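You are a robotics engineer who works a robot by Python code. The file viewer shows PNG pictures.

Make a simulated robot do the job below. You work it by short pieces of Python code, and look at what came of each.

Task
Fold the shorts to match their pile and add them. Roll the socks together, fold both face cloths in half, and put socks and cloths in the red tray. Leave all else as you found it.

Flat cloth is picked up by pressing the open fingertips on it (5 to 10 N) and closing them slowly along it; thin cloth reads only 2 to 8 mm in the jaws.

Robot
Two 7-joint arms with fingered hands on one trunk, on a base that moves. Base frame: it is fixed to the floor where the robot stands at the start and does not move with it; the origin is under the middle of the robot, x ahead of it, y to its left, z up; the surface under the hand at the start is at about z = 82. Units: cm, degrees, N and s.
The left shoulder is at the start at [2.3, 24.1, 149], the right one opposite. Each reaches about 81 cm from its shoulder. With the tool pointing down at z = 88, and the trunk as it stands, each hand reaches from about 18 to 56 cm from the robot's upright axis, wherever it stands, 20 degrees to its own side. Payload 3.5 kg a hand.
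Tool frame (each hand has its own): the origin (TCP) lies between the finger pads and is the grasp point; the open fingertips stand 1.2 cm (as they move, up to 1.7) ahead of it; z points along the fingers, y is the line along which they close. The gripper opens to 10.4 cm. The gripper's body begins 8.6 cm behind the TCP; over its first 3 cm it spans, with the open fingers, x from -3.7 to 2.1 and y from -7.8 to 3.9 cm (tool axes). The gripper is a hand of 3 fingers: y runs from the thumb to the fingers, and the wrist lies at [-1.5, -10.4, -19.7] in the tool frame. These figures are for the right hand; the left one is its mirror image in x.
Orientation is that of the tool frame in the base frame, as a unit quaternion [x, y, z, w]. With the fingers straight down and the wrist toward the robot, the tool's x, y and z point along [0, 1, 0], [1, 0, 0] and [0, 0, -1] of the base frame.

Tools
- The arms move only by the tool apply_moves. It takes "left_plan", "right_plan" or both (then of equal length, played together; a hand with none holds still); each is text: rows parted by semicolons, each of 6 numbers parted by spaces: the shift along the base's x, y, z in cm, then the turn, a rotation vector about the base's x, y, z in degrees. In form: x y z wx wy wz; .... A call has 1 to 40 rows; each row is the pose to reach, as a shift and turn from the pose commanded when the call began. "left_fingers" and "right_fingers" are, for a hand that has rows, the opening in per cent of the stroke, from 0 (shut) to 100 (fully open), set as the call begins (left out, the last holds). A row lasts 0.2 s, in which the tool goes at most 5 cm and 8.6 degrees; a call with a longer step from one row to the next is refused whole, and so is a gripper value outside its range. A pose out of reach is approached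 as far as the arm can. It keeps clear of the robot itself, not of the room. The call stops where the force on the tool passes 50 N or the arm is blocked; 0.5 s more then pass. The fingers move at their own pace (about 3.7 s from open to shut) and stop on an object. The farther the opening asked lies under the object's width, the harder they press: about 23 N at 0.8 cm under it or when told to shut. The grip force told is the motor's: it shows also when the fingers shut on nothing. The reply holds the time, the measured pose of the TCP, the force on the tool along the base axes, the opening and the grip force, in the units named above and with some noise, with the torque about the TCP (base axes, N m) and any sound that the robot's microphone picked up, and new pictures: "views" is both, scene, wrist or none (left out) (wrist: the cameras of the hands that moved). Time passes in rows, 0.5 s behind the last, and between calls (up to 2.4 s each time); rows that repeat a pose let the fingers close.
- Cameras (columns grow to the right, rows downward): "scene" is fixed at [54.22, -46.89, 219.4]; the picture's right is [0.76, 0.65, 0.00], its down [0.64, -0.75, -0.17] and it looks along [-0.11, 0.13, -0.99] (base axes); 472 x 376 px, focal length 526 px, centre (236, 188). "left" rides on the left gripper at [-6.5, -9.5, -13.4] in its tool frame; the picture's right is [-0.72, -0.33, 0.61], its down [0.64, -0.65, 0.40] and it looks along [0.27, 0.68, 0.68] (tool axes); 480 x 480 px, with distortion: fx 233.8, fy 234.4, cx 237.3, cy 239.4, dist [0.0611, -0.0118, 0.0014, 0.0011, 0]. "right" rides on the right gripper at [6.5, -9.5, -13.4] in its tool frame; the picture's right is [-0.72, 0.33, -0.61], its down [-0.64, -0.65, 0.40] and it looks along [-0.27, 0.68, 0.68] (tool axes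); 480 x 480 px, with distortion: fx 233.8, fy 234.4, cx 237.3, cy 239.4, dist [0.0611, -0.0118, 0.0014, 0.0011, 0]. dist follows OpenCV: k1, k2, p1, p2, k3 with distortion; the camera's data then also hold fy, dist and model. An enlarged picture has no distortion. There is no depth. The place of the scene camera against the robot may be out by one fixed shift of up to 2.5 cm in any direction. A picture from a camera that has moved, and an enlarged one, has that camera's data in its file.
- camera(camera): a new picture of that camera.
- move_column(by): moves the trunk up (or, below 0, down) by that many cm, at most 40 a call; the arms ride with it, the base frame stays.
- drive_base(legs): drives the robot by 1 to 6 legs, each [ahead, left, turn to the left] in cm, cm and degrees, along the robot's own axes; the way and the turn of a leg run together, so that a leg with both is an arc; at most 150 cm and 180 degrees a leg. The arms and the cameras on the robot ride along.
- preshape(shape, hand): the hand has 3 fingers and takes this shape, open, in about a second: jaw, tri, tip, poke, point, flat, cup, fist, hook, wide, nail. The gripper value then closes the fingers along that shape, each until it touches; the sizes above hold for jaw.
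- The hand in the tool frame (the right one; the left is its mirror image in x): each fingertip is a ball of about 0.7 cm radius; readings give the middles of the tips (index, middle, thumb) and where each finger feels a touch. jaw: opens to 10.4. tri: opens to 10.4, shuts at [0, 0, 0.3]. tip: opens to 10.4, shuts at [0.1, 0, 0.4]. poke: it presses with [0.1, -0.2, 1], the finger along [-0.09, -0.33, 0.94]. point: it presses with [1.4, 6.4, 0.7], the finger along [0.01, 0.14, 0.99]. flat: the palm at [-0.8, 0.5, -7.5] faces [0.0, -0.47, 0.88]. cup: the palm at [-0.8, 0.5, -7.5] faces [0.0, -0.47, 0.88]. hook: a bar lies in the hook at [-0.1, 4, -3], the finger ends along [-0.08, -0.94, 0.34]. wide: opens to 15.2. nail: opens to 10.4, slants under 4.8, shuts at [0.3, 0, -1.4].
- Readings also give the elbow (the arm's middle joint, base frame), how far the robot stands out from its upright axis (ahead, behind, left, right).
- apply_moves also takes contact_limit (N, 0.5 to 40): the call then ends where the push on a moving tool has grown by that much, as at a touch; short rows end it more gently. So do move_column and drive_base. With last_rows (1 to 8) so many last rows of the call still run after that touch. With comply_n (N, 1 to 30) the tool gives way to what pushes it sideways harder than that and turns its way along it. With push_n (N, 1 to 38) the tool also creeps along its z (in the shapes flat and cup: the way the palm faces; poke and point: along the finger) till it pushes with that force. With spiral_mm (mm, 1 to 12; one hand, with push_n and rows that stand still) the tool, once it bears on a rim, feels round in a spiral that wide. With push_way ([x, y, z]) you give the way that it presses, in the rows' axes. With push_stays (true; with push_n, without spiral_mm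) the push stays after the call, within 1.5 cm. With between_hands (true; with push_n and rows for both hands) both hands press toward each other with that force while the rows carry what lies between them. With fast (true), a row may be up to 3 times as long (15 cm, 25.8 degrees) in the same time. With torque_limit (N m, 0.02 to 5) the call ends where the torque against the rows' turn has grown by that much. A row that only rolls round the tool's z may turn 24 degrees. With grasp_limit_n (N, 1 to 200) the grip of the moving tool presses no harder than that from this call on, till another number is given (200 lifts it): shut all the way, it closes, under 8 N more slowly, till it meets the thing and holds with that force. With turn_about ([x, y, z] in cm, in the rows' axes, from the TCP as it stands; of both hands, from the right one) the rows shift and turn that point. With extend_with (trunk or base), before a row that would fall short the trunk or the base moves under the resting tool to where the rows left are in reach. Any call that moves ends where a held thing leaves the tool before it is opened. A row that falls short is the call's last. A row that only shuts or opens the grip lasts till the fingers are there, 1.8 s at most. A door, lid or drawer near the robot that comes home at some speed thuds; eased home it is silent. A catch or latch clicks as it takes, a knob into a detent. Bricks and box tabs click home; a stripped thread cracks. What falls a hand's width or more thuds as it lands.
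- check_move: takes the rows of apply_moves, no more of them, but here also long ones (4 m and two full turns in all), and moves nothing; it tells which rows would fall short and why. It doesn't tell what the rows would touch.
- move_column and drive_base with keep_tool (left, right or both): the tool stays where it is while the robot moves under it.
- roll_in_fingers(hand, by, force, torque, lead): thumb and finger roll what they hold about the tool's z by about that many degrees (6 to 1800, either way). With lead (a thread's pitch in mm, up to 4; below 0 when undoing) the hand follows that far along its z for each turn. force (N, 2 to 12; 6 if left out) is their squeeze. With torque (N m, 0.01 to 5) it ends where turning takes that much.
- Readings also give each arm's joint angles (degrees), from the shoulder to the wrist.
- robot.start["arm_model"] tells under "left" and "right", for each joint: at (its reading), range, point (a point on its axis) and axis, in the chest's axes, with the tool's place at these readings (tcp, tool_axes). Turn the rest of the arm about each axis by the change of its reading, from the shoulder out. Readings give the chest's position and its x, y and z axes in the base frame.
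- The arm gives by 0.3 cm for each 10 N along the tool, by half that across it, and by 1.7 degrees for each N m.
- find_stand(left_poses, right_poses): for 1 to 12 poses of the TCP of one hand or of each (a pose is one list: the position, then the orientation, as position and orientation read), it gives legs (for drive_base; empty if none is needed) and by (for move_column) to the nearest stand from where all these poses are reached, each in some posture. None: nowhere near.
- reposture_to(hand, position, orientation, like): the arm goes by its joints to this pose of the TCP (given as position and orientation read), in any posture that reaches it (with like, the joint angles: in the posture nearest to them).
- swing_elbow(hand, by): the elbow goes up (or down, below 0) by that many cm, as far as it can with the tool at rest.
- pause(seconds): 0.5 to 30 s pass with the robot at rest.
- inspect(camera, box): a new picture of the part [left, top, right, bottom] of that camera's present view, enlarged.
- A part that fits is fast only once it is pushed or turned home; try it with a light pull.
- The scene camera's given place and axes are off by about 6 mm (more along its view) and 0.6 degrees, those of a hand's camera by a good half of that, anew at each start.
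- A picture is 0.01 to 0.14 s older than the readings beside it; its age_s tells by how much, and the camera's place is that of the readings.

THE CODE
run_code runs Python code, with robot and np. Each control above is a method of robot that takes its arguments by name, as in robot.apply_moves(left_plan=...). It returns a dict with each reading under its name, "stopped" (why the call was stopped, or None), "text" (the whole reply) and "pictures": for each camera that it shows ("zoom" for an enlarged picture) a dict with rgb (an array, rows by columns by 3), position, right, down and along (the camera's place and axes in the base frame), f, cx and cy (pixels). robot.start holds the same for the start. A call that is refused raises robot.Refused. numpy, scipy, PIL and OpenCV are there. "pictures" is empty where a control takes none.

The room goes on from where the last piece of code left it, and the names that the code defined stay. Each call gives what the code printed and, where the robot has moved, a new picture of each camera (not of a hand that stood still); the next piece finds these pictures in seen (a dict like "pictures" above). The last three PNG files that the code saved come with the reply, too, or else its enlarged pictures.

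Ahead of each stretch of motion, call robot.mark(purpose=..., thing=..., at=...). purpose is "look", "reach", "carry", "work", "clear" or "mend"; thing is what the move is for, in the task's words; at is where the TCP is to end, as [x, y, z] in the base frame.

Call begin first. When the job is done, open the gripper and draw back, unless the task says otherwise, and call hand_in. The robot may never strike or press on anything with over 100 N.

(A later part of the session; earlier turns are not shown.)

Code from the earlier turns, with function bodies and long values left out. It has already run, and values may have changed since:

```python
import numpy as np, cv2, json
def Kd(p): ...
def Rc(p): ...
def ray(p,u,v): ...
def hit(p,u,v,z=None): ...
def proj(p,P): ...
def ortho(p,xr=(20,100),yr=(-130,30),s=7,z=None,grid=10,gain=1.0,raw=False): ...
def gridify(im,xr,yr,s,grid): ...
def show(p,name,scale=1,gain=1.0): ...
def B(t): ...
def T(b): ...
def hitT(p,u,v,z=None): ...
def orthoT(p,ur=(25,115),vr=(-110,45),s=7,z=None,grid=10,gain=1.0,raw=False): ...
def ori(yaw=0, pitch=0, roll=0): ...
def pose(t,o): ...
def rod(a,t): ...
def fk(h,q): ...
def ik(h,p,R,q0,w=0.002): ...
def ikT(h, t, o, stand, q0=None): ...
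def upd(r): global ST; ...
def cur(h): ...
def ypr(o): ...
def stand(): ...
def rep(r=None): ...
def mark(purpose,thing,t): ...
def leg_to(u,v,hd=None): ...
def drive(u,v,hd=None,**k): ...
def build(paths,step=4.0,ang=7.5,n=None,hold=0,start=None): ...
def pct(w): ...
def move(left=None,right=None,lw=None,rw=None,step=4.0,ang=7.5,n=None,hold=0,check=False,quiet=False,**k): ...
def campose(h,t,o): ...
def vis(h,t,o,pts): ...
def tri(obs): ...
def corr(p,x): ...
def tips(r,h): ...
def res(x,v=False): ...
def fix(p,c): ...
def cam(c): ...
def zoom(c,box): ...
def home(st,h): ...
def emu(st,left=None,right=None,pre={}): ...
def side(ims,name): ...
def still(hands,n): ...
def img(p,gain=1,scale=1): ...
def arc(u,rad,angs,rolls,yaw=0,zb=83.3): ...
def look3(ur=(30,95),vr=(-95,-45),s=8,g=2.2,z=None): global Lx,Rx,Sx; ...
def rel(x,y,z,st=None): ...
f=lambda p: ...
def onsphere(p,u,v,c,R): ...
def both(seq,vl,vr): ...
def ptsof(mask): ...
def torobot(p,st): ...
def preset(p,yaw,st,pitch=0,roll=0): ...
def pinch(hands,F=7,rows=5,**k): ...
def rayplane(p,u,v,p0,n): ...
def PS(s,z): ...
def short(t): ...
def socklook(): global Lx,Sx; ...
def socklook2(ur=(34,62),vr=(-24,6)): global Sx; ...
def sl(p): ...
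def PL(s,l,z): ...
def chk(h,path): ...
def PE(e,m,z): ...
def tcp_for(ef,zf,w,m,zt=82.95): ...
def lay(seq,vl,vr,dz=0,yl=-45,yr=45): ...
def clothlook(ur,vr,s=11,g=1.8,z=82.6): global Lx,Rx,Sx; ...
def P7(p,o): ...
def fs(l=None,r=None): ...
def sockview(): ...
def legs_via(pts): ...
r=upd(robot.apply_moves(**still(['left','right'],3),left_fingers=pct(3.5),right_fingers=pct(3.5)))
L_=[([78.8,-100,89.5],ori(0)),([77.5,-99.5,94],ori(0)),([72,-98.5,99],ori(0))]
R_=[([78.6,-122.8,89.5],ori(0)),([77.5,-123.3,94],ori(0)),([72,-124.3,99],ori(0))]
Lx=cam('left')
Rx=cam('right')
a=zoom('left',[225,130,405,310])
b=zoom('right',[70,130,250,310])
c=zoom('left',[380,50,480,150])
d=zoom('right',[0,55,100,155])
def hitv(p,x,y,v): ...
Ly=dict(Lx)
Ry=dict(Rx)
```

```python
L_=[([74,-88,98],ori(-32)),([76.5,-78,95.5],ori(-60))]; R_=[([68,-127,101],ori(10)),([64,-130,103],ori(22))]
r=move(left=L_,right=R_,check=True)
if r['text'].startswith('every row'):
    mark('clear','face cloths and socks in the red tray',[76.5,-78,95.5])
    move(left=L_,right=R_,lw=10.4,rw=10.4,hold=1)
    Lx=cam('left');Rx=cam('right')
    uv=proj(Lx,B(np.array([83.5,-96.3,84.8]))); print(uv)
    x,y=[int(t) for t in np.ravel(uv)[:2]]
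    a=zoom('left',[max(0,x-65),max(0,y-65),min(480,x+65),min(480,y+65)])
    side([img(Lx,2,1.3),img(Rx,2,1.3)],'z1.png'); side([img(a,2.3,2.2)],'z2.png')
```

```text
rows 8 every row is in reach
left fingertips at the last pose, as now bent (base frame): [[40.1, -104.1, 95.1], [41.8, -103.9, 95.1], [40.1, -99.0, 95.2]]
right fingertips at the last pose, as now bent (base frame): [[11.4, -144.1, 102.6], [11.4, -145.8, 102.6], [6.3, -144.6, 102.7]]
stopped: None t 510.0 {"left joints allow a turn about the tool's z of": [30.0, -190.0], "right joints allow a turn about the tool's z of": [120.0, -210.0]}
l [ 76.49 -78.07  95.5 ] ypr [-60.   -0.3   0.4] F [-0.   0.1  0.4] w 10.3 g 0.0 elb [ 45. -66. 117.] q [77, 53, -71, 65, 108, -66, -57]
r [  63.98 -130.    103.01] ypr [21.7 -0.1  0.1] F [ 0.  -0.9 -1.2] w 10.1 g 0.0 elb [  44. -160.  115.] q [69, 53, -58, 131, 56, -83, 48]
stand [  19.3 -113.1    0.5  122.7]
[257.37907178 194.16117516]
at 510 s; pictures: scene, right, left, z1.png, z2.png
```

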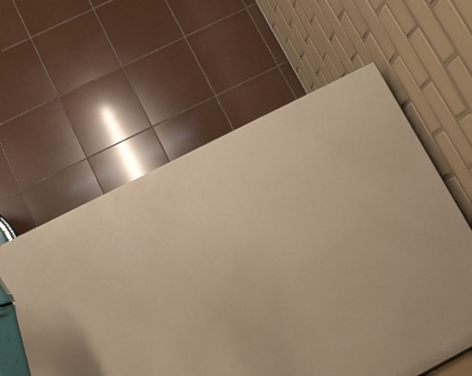

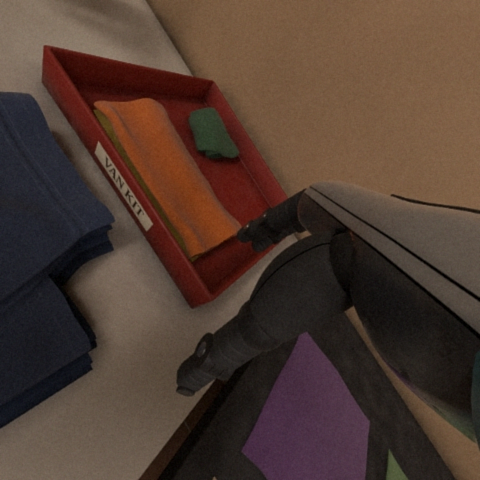

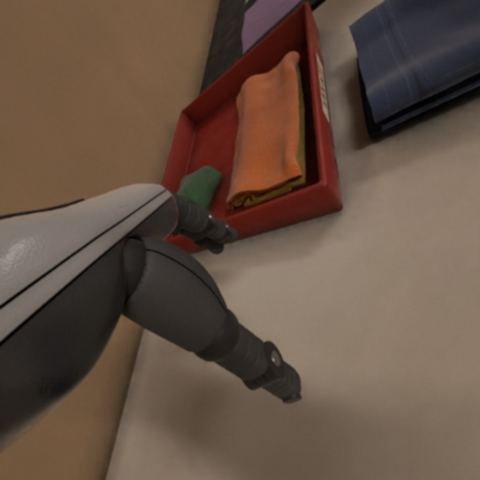

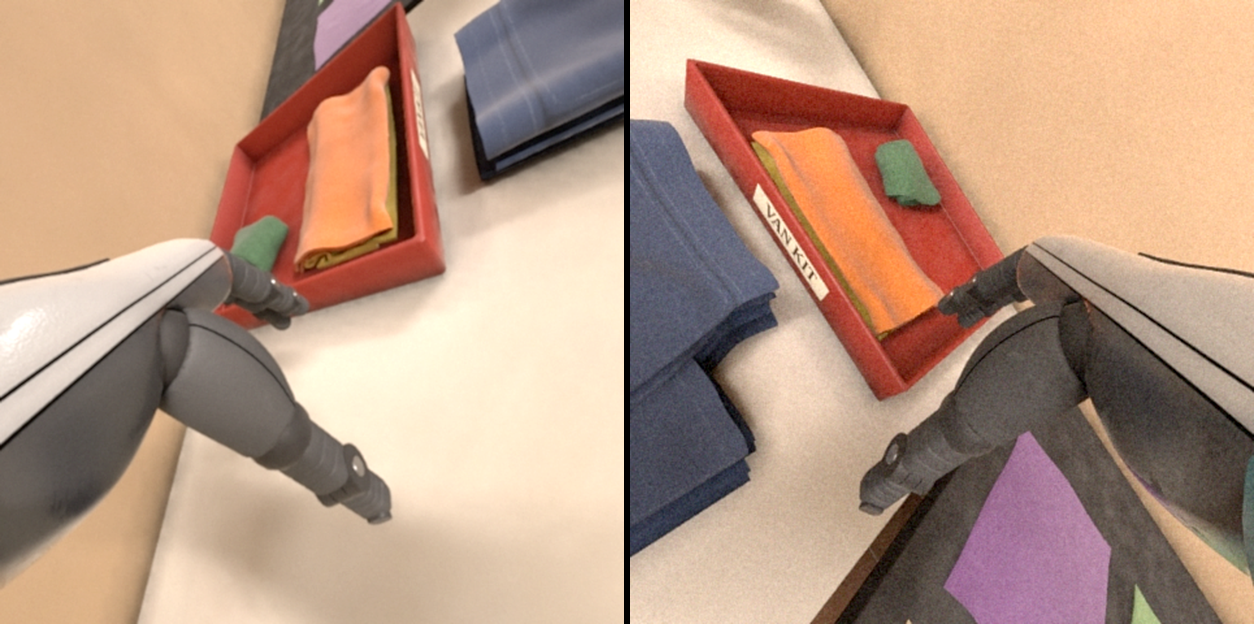

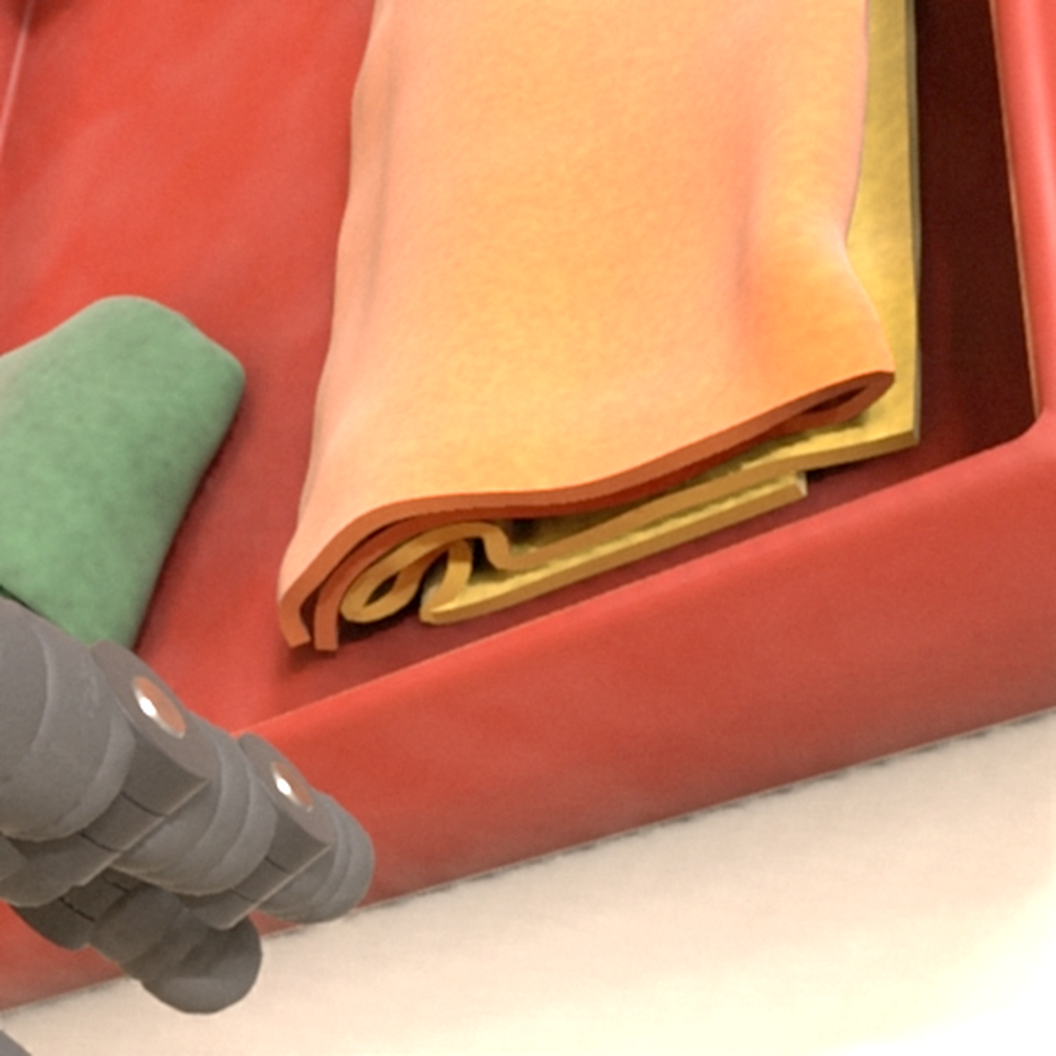

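```python
for nm,x,y in (('Y bottom corner',805,487),('Y top corner',918,437),('Y S',425,618),('Y S top',465,545),('Y loop',348,610),('Y top hump',470,528),('Y dip',520,562),('O top edge',295,640),('O bottom edge',325,647),('O fold',893,378)):
    print(nm,hitv(a,x/2.2,y/2.2,-96.4))
uv=proj(Rx,B(np.array([82,-126,84.5]))); x,y=[int(t) for t in np.ravel(uv)[:2]]; print(x,y)
b=zoom('right',[x-45,y-45,x+45,y+45]); c=zoom('right',[80,90,200,260-50])
side([img(b,2.6,1.7),img(c,2.6,1.7)],'z1.png')
```

```text
Y bottom corner [ 78.75 -96.4   82.9 ]
Y top corner [ 76.47 -96.4   83.05]
Y S [ 87.19 -96.4   83.36]
Y S top [ 85.04 -96.4   84.91]
Y loop [ 88.38 -96.4   84.45]
Y top hump [ 84.65 -96.4   85.29]
Y dip [ 84.45 -96.4   83.87]
O top edge [ 90.04 -96.4   84.21]
O bottom edge [ 89.66 -96.4   83.66]
O fold [ 76.2  -96.4   84.68]
217 243
at 510 s; pictures: z1.png
```

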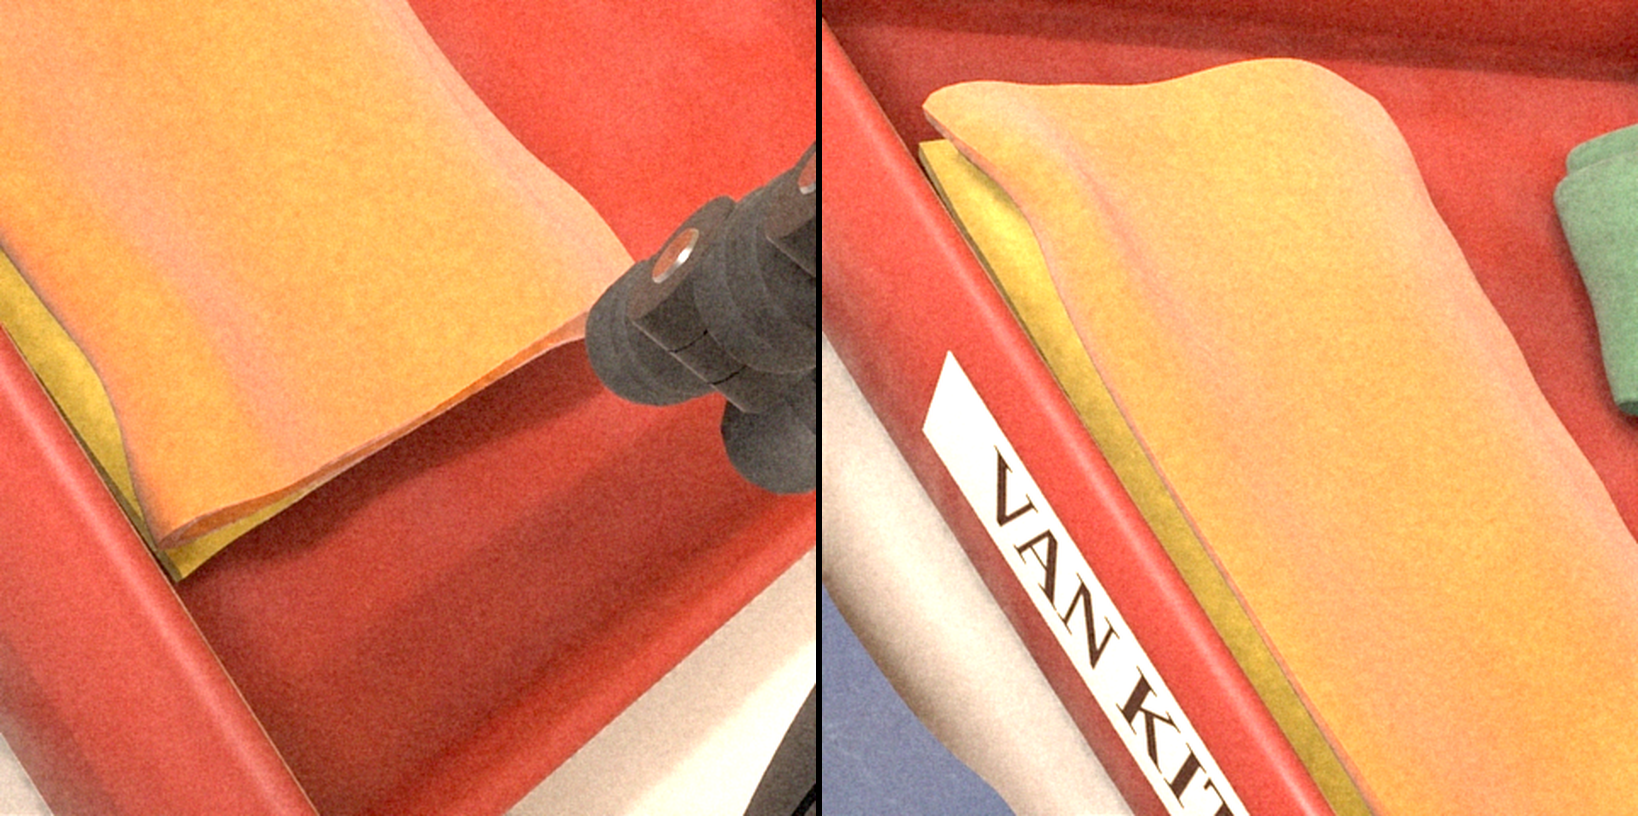

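```python
R_=[([70,-138,100.5],ori(42)),([76.5,-144.5,96],ori(60))]
r=move(right=R_,check=True)
if r['text'].startswith('every row'):
    mark('look','yellow face cloth',[76.5,-144.5,96])
    move(right=R_)
    Rx=cam('right')
    uv=proj(Rx,B(np.array([83,-126.2,84.5]))); x,y=[int(t) for t in np.ravel(uv)[:2]]; print(x,y)
    b=zoom('right',[x-65,y-65,x+65,y+65]); side([img(b,2.3,2.2)],'z2.png')
```

```text
rows 6 every row is in reach
right fingertips at the last pose, as now bent (base frame): [[18.8, -159.0, 95.6], [20.1, -160.2, 95.6], [10.1, -166.4, 95.8]]
stopped: None t 511.7 {"right joints allow a turn about the tool's z of": [200.0, -40.0]}
l [ 76.5  -78.03  95.49] ypr [-60.   -0.3   0.4] F [-0.1 -0.  -0.3] w 10.3 g 0.0 elb [ 45. -66. 117.] q [77, 53, -71, 65, 108, -66, -57]
r [  76.57 -144.43   96.01] ypr [60.4 -0.2 -0.2] F [ 0.6 -0.5 -1.3] w 10.1 g 0.0 elb [  45. -158.  114.] q [68, 50, -53, 71, 95, -71, -50]
stand [  19.3 -113.1    0.5  122.7]
213 196
at 512 s; pictures: scene, right, z2.png
```

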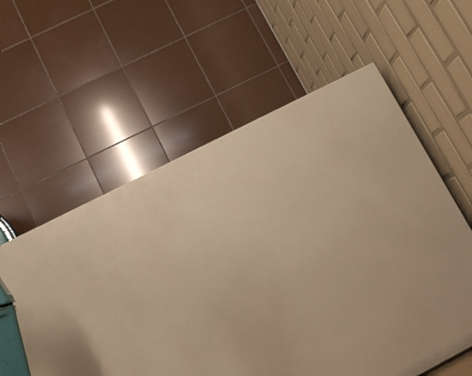

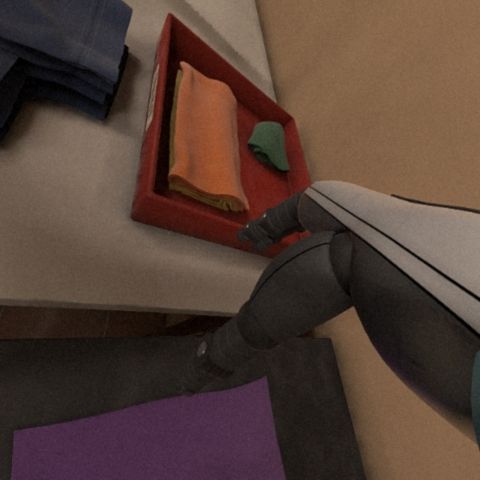

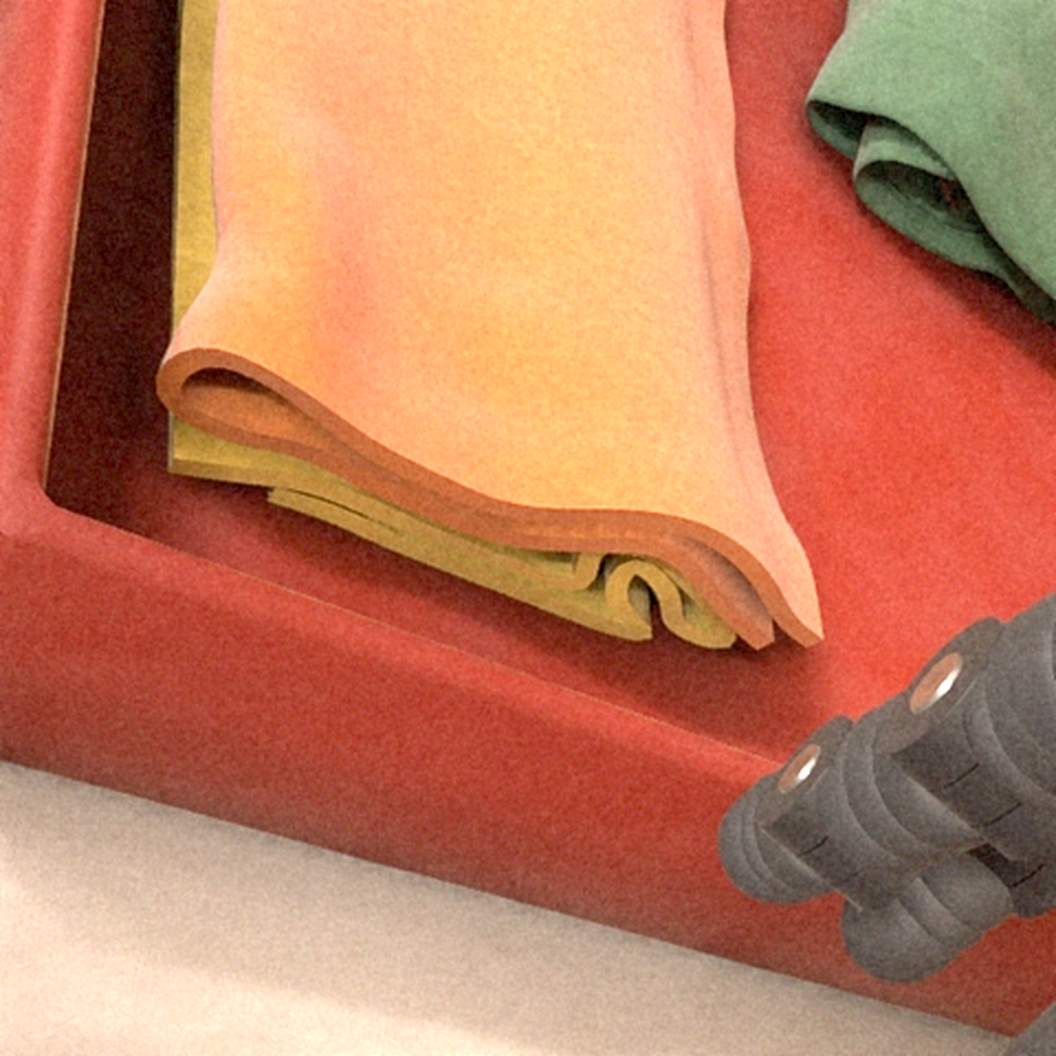

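```python
for nm,x,y in (('Y bottom corner',270,497),('Y top corner',170,466),('Y omega top',635,568),('Y loop',733,640),('O top edge',818,638),('O bottom edge',767,642),('O fold',160,380)):
    print(nm,hitv(b,x/2.2,y/2.2,-126.2))
s1=zoom('right',[230,105,310,185]); s2=zoom('right',[0,0,160,160]); s3=zoom('left',[330,0,480,150])
side([img(s1,2.8,1.3),img(s2,2.6,1.3),img(s3,2.4,1.3)],'z1.png')
```

```text
Y bottom corner [  78.48 -126.2    82.6 ]
Y top corner [  76.59 -126.2    82.41]
Y omega top [  85.5  -126.2    84.55]
Y loop [  88.74 -126.2    83.63]
O top edge [  90.25 -126.2    84.68]
O bottom edge [  89.41 -126.2    83.97]
O fold [  75.52 -126.2    84.42]
at 512 s; pictures: z1.png
```

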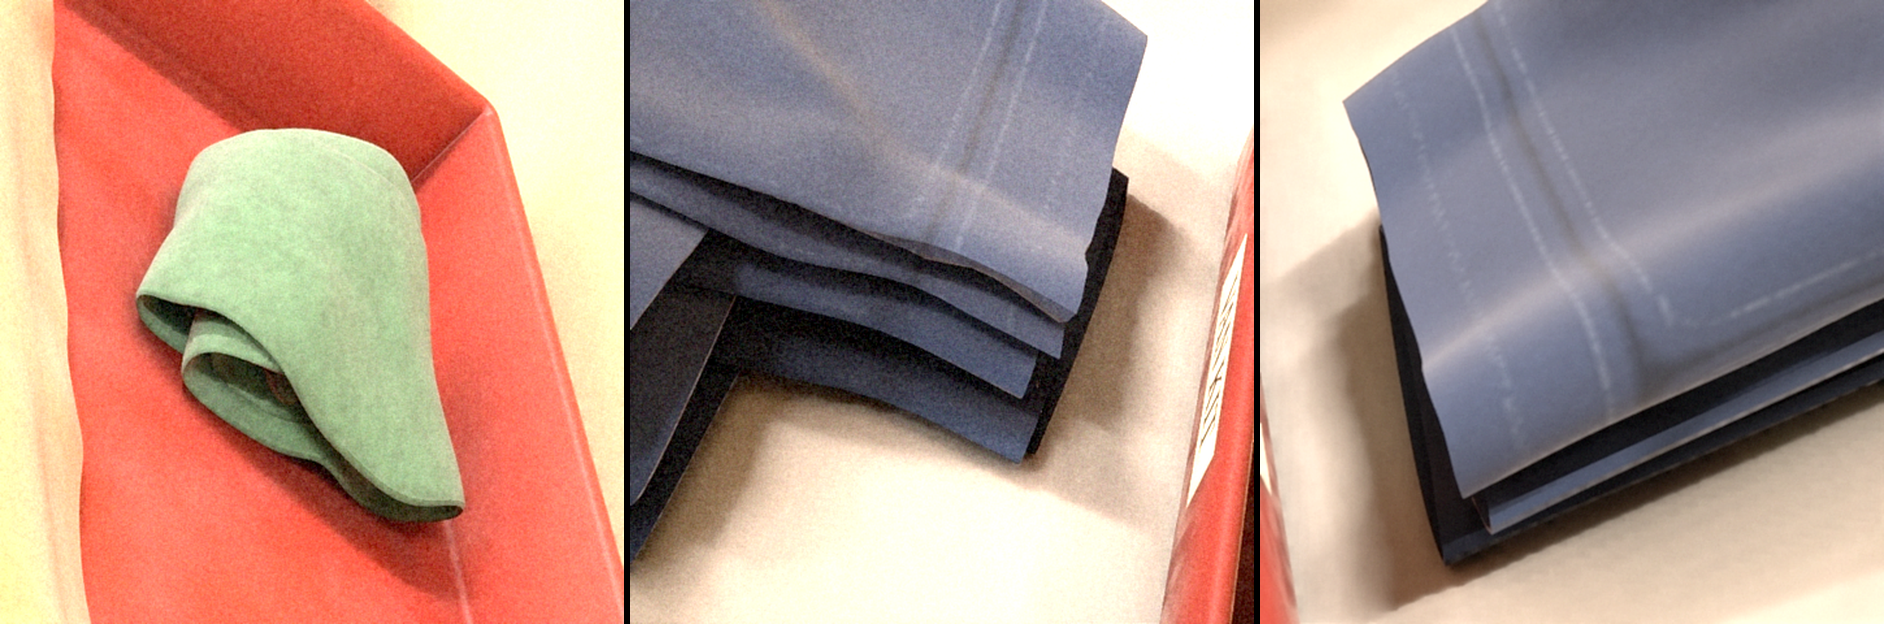

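```python
L_=[([62,-86,105],ori(-30))]; R_=[([62,-138,105],ori(30))]
r=move(left=L_,right=R_,check=True)
if r['text'].startswith('every row'):
    mark('clear','red tray',[62,-86,105])
    move(left=L_,right=R_)
    Lx=cam('left');Rx=cam('right')
    side([img(Lx,2,1.5),img(Rx,2,1.5)],'z1.png')
```

```text
rows 5 every row is in reach
left fingertips at the last pose, as now bent (base frame): [[26.9, -108.2, 104.7], [28.4, -107.3, 104.6], [20.3, -98.5, 104.8]]
right fingertips at the last pose, as now bent (base frame): [[9.2, -150.0, 104.6], [9.8, -151.7, 104.6], [-2.0, -152.0, 104.8]]
stopped: None t 513.6 {"left joints allow a turn about the tool's z of": [200.0, -150.0], "right joints allow a turn about the tool's z of": [130.0, -200.0]}
l [ 61.95 -86.07 105.01] ypr [-30.1   0.2  -0.1] F [0.2 0.3 0.3] w 10.3 g 0.0 elb [ 34. -60. 122.] q [85, 78, -72, 130, 78, -62, 23]
r [  61.99 -138.15  104.96] ypr [29.6  0.2 -0.1] F [ 0.6 -0.4 -0.2] w 10.1 g 0.0 elb [  36. -165.  119.] q [66, 74, -52, 132, 74, -69, 27]
stand [  19.3 -113.1    0.5  122.6]
at 514 s; pictures: scene, right, left, z1.png
```

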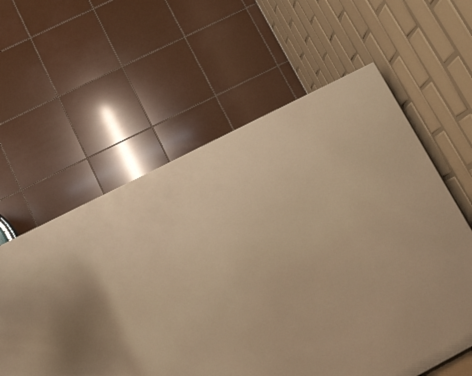

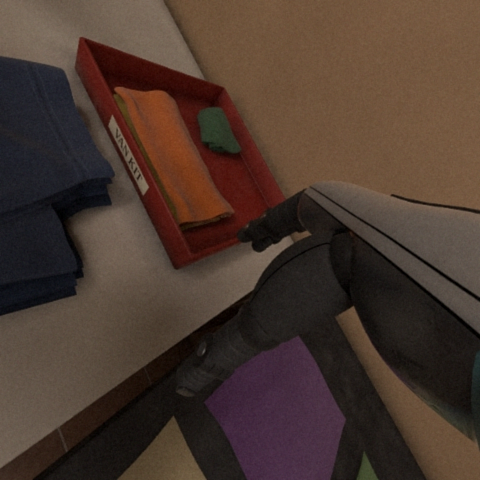

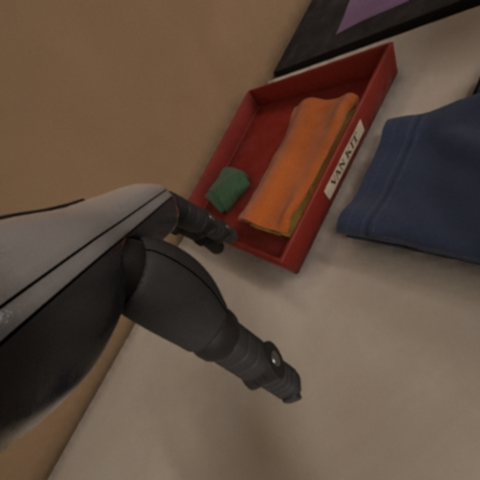

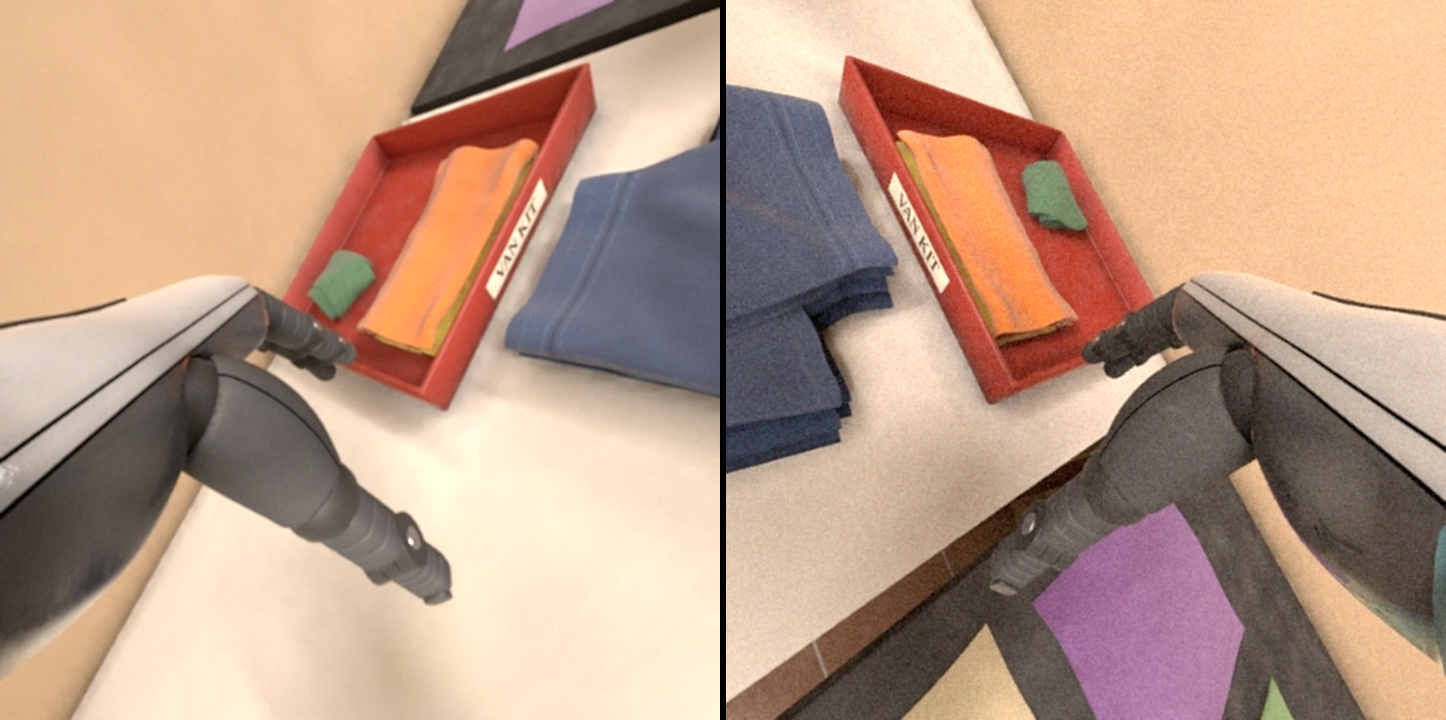

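Request:
hand_in()

```text
Handed in.
```

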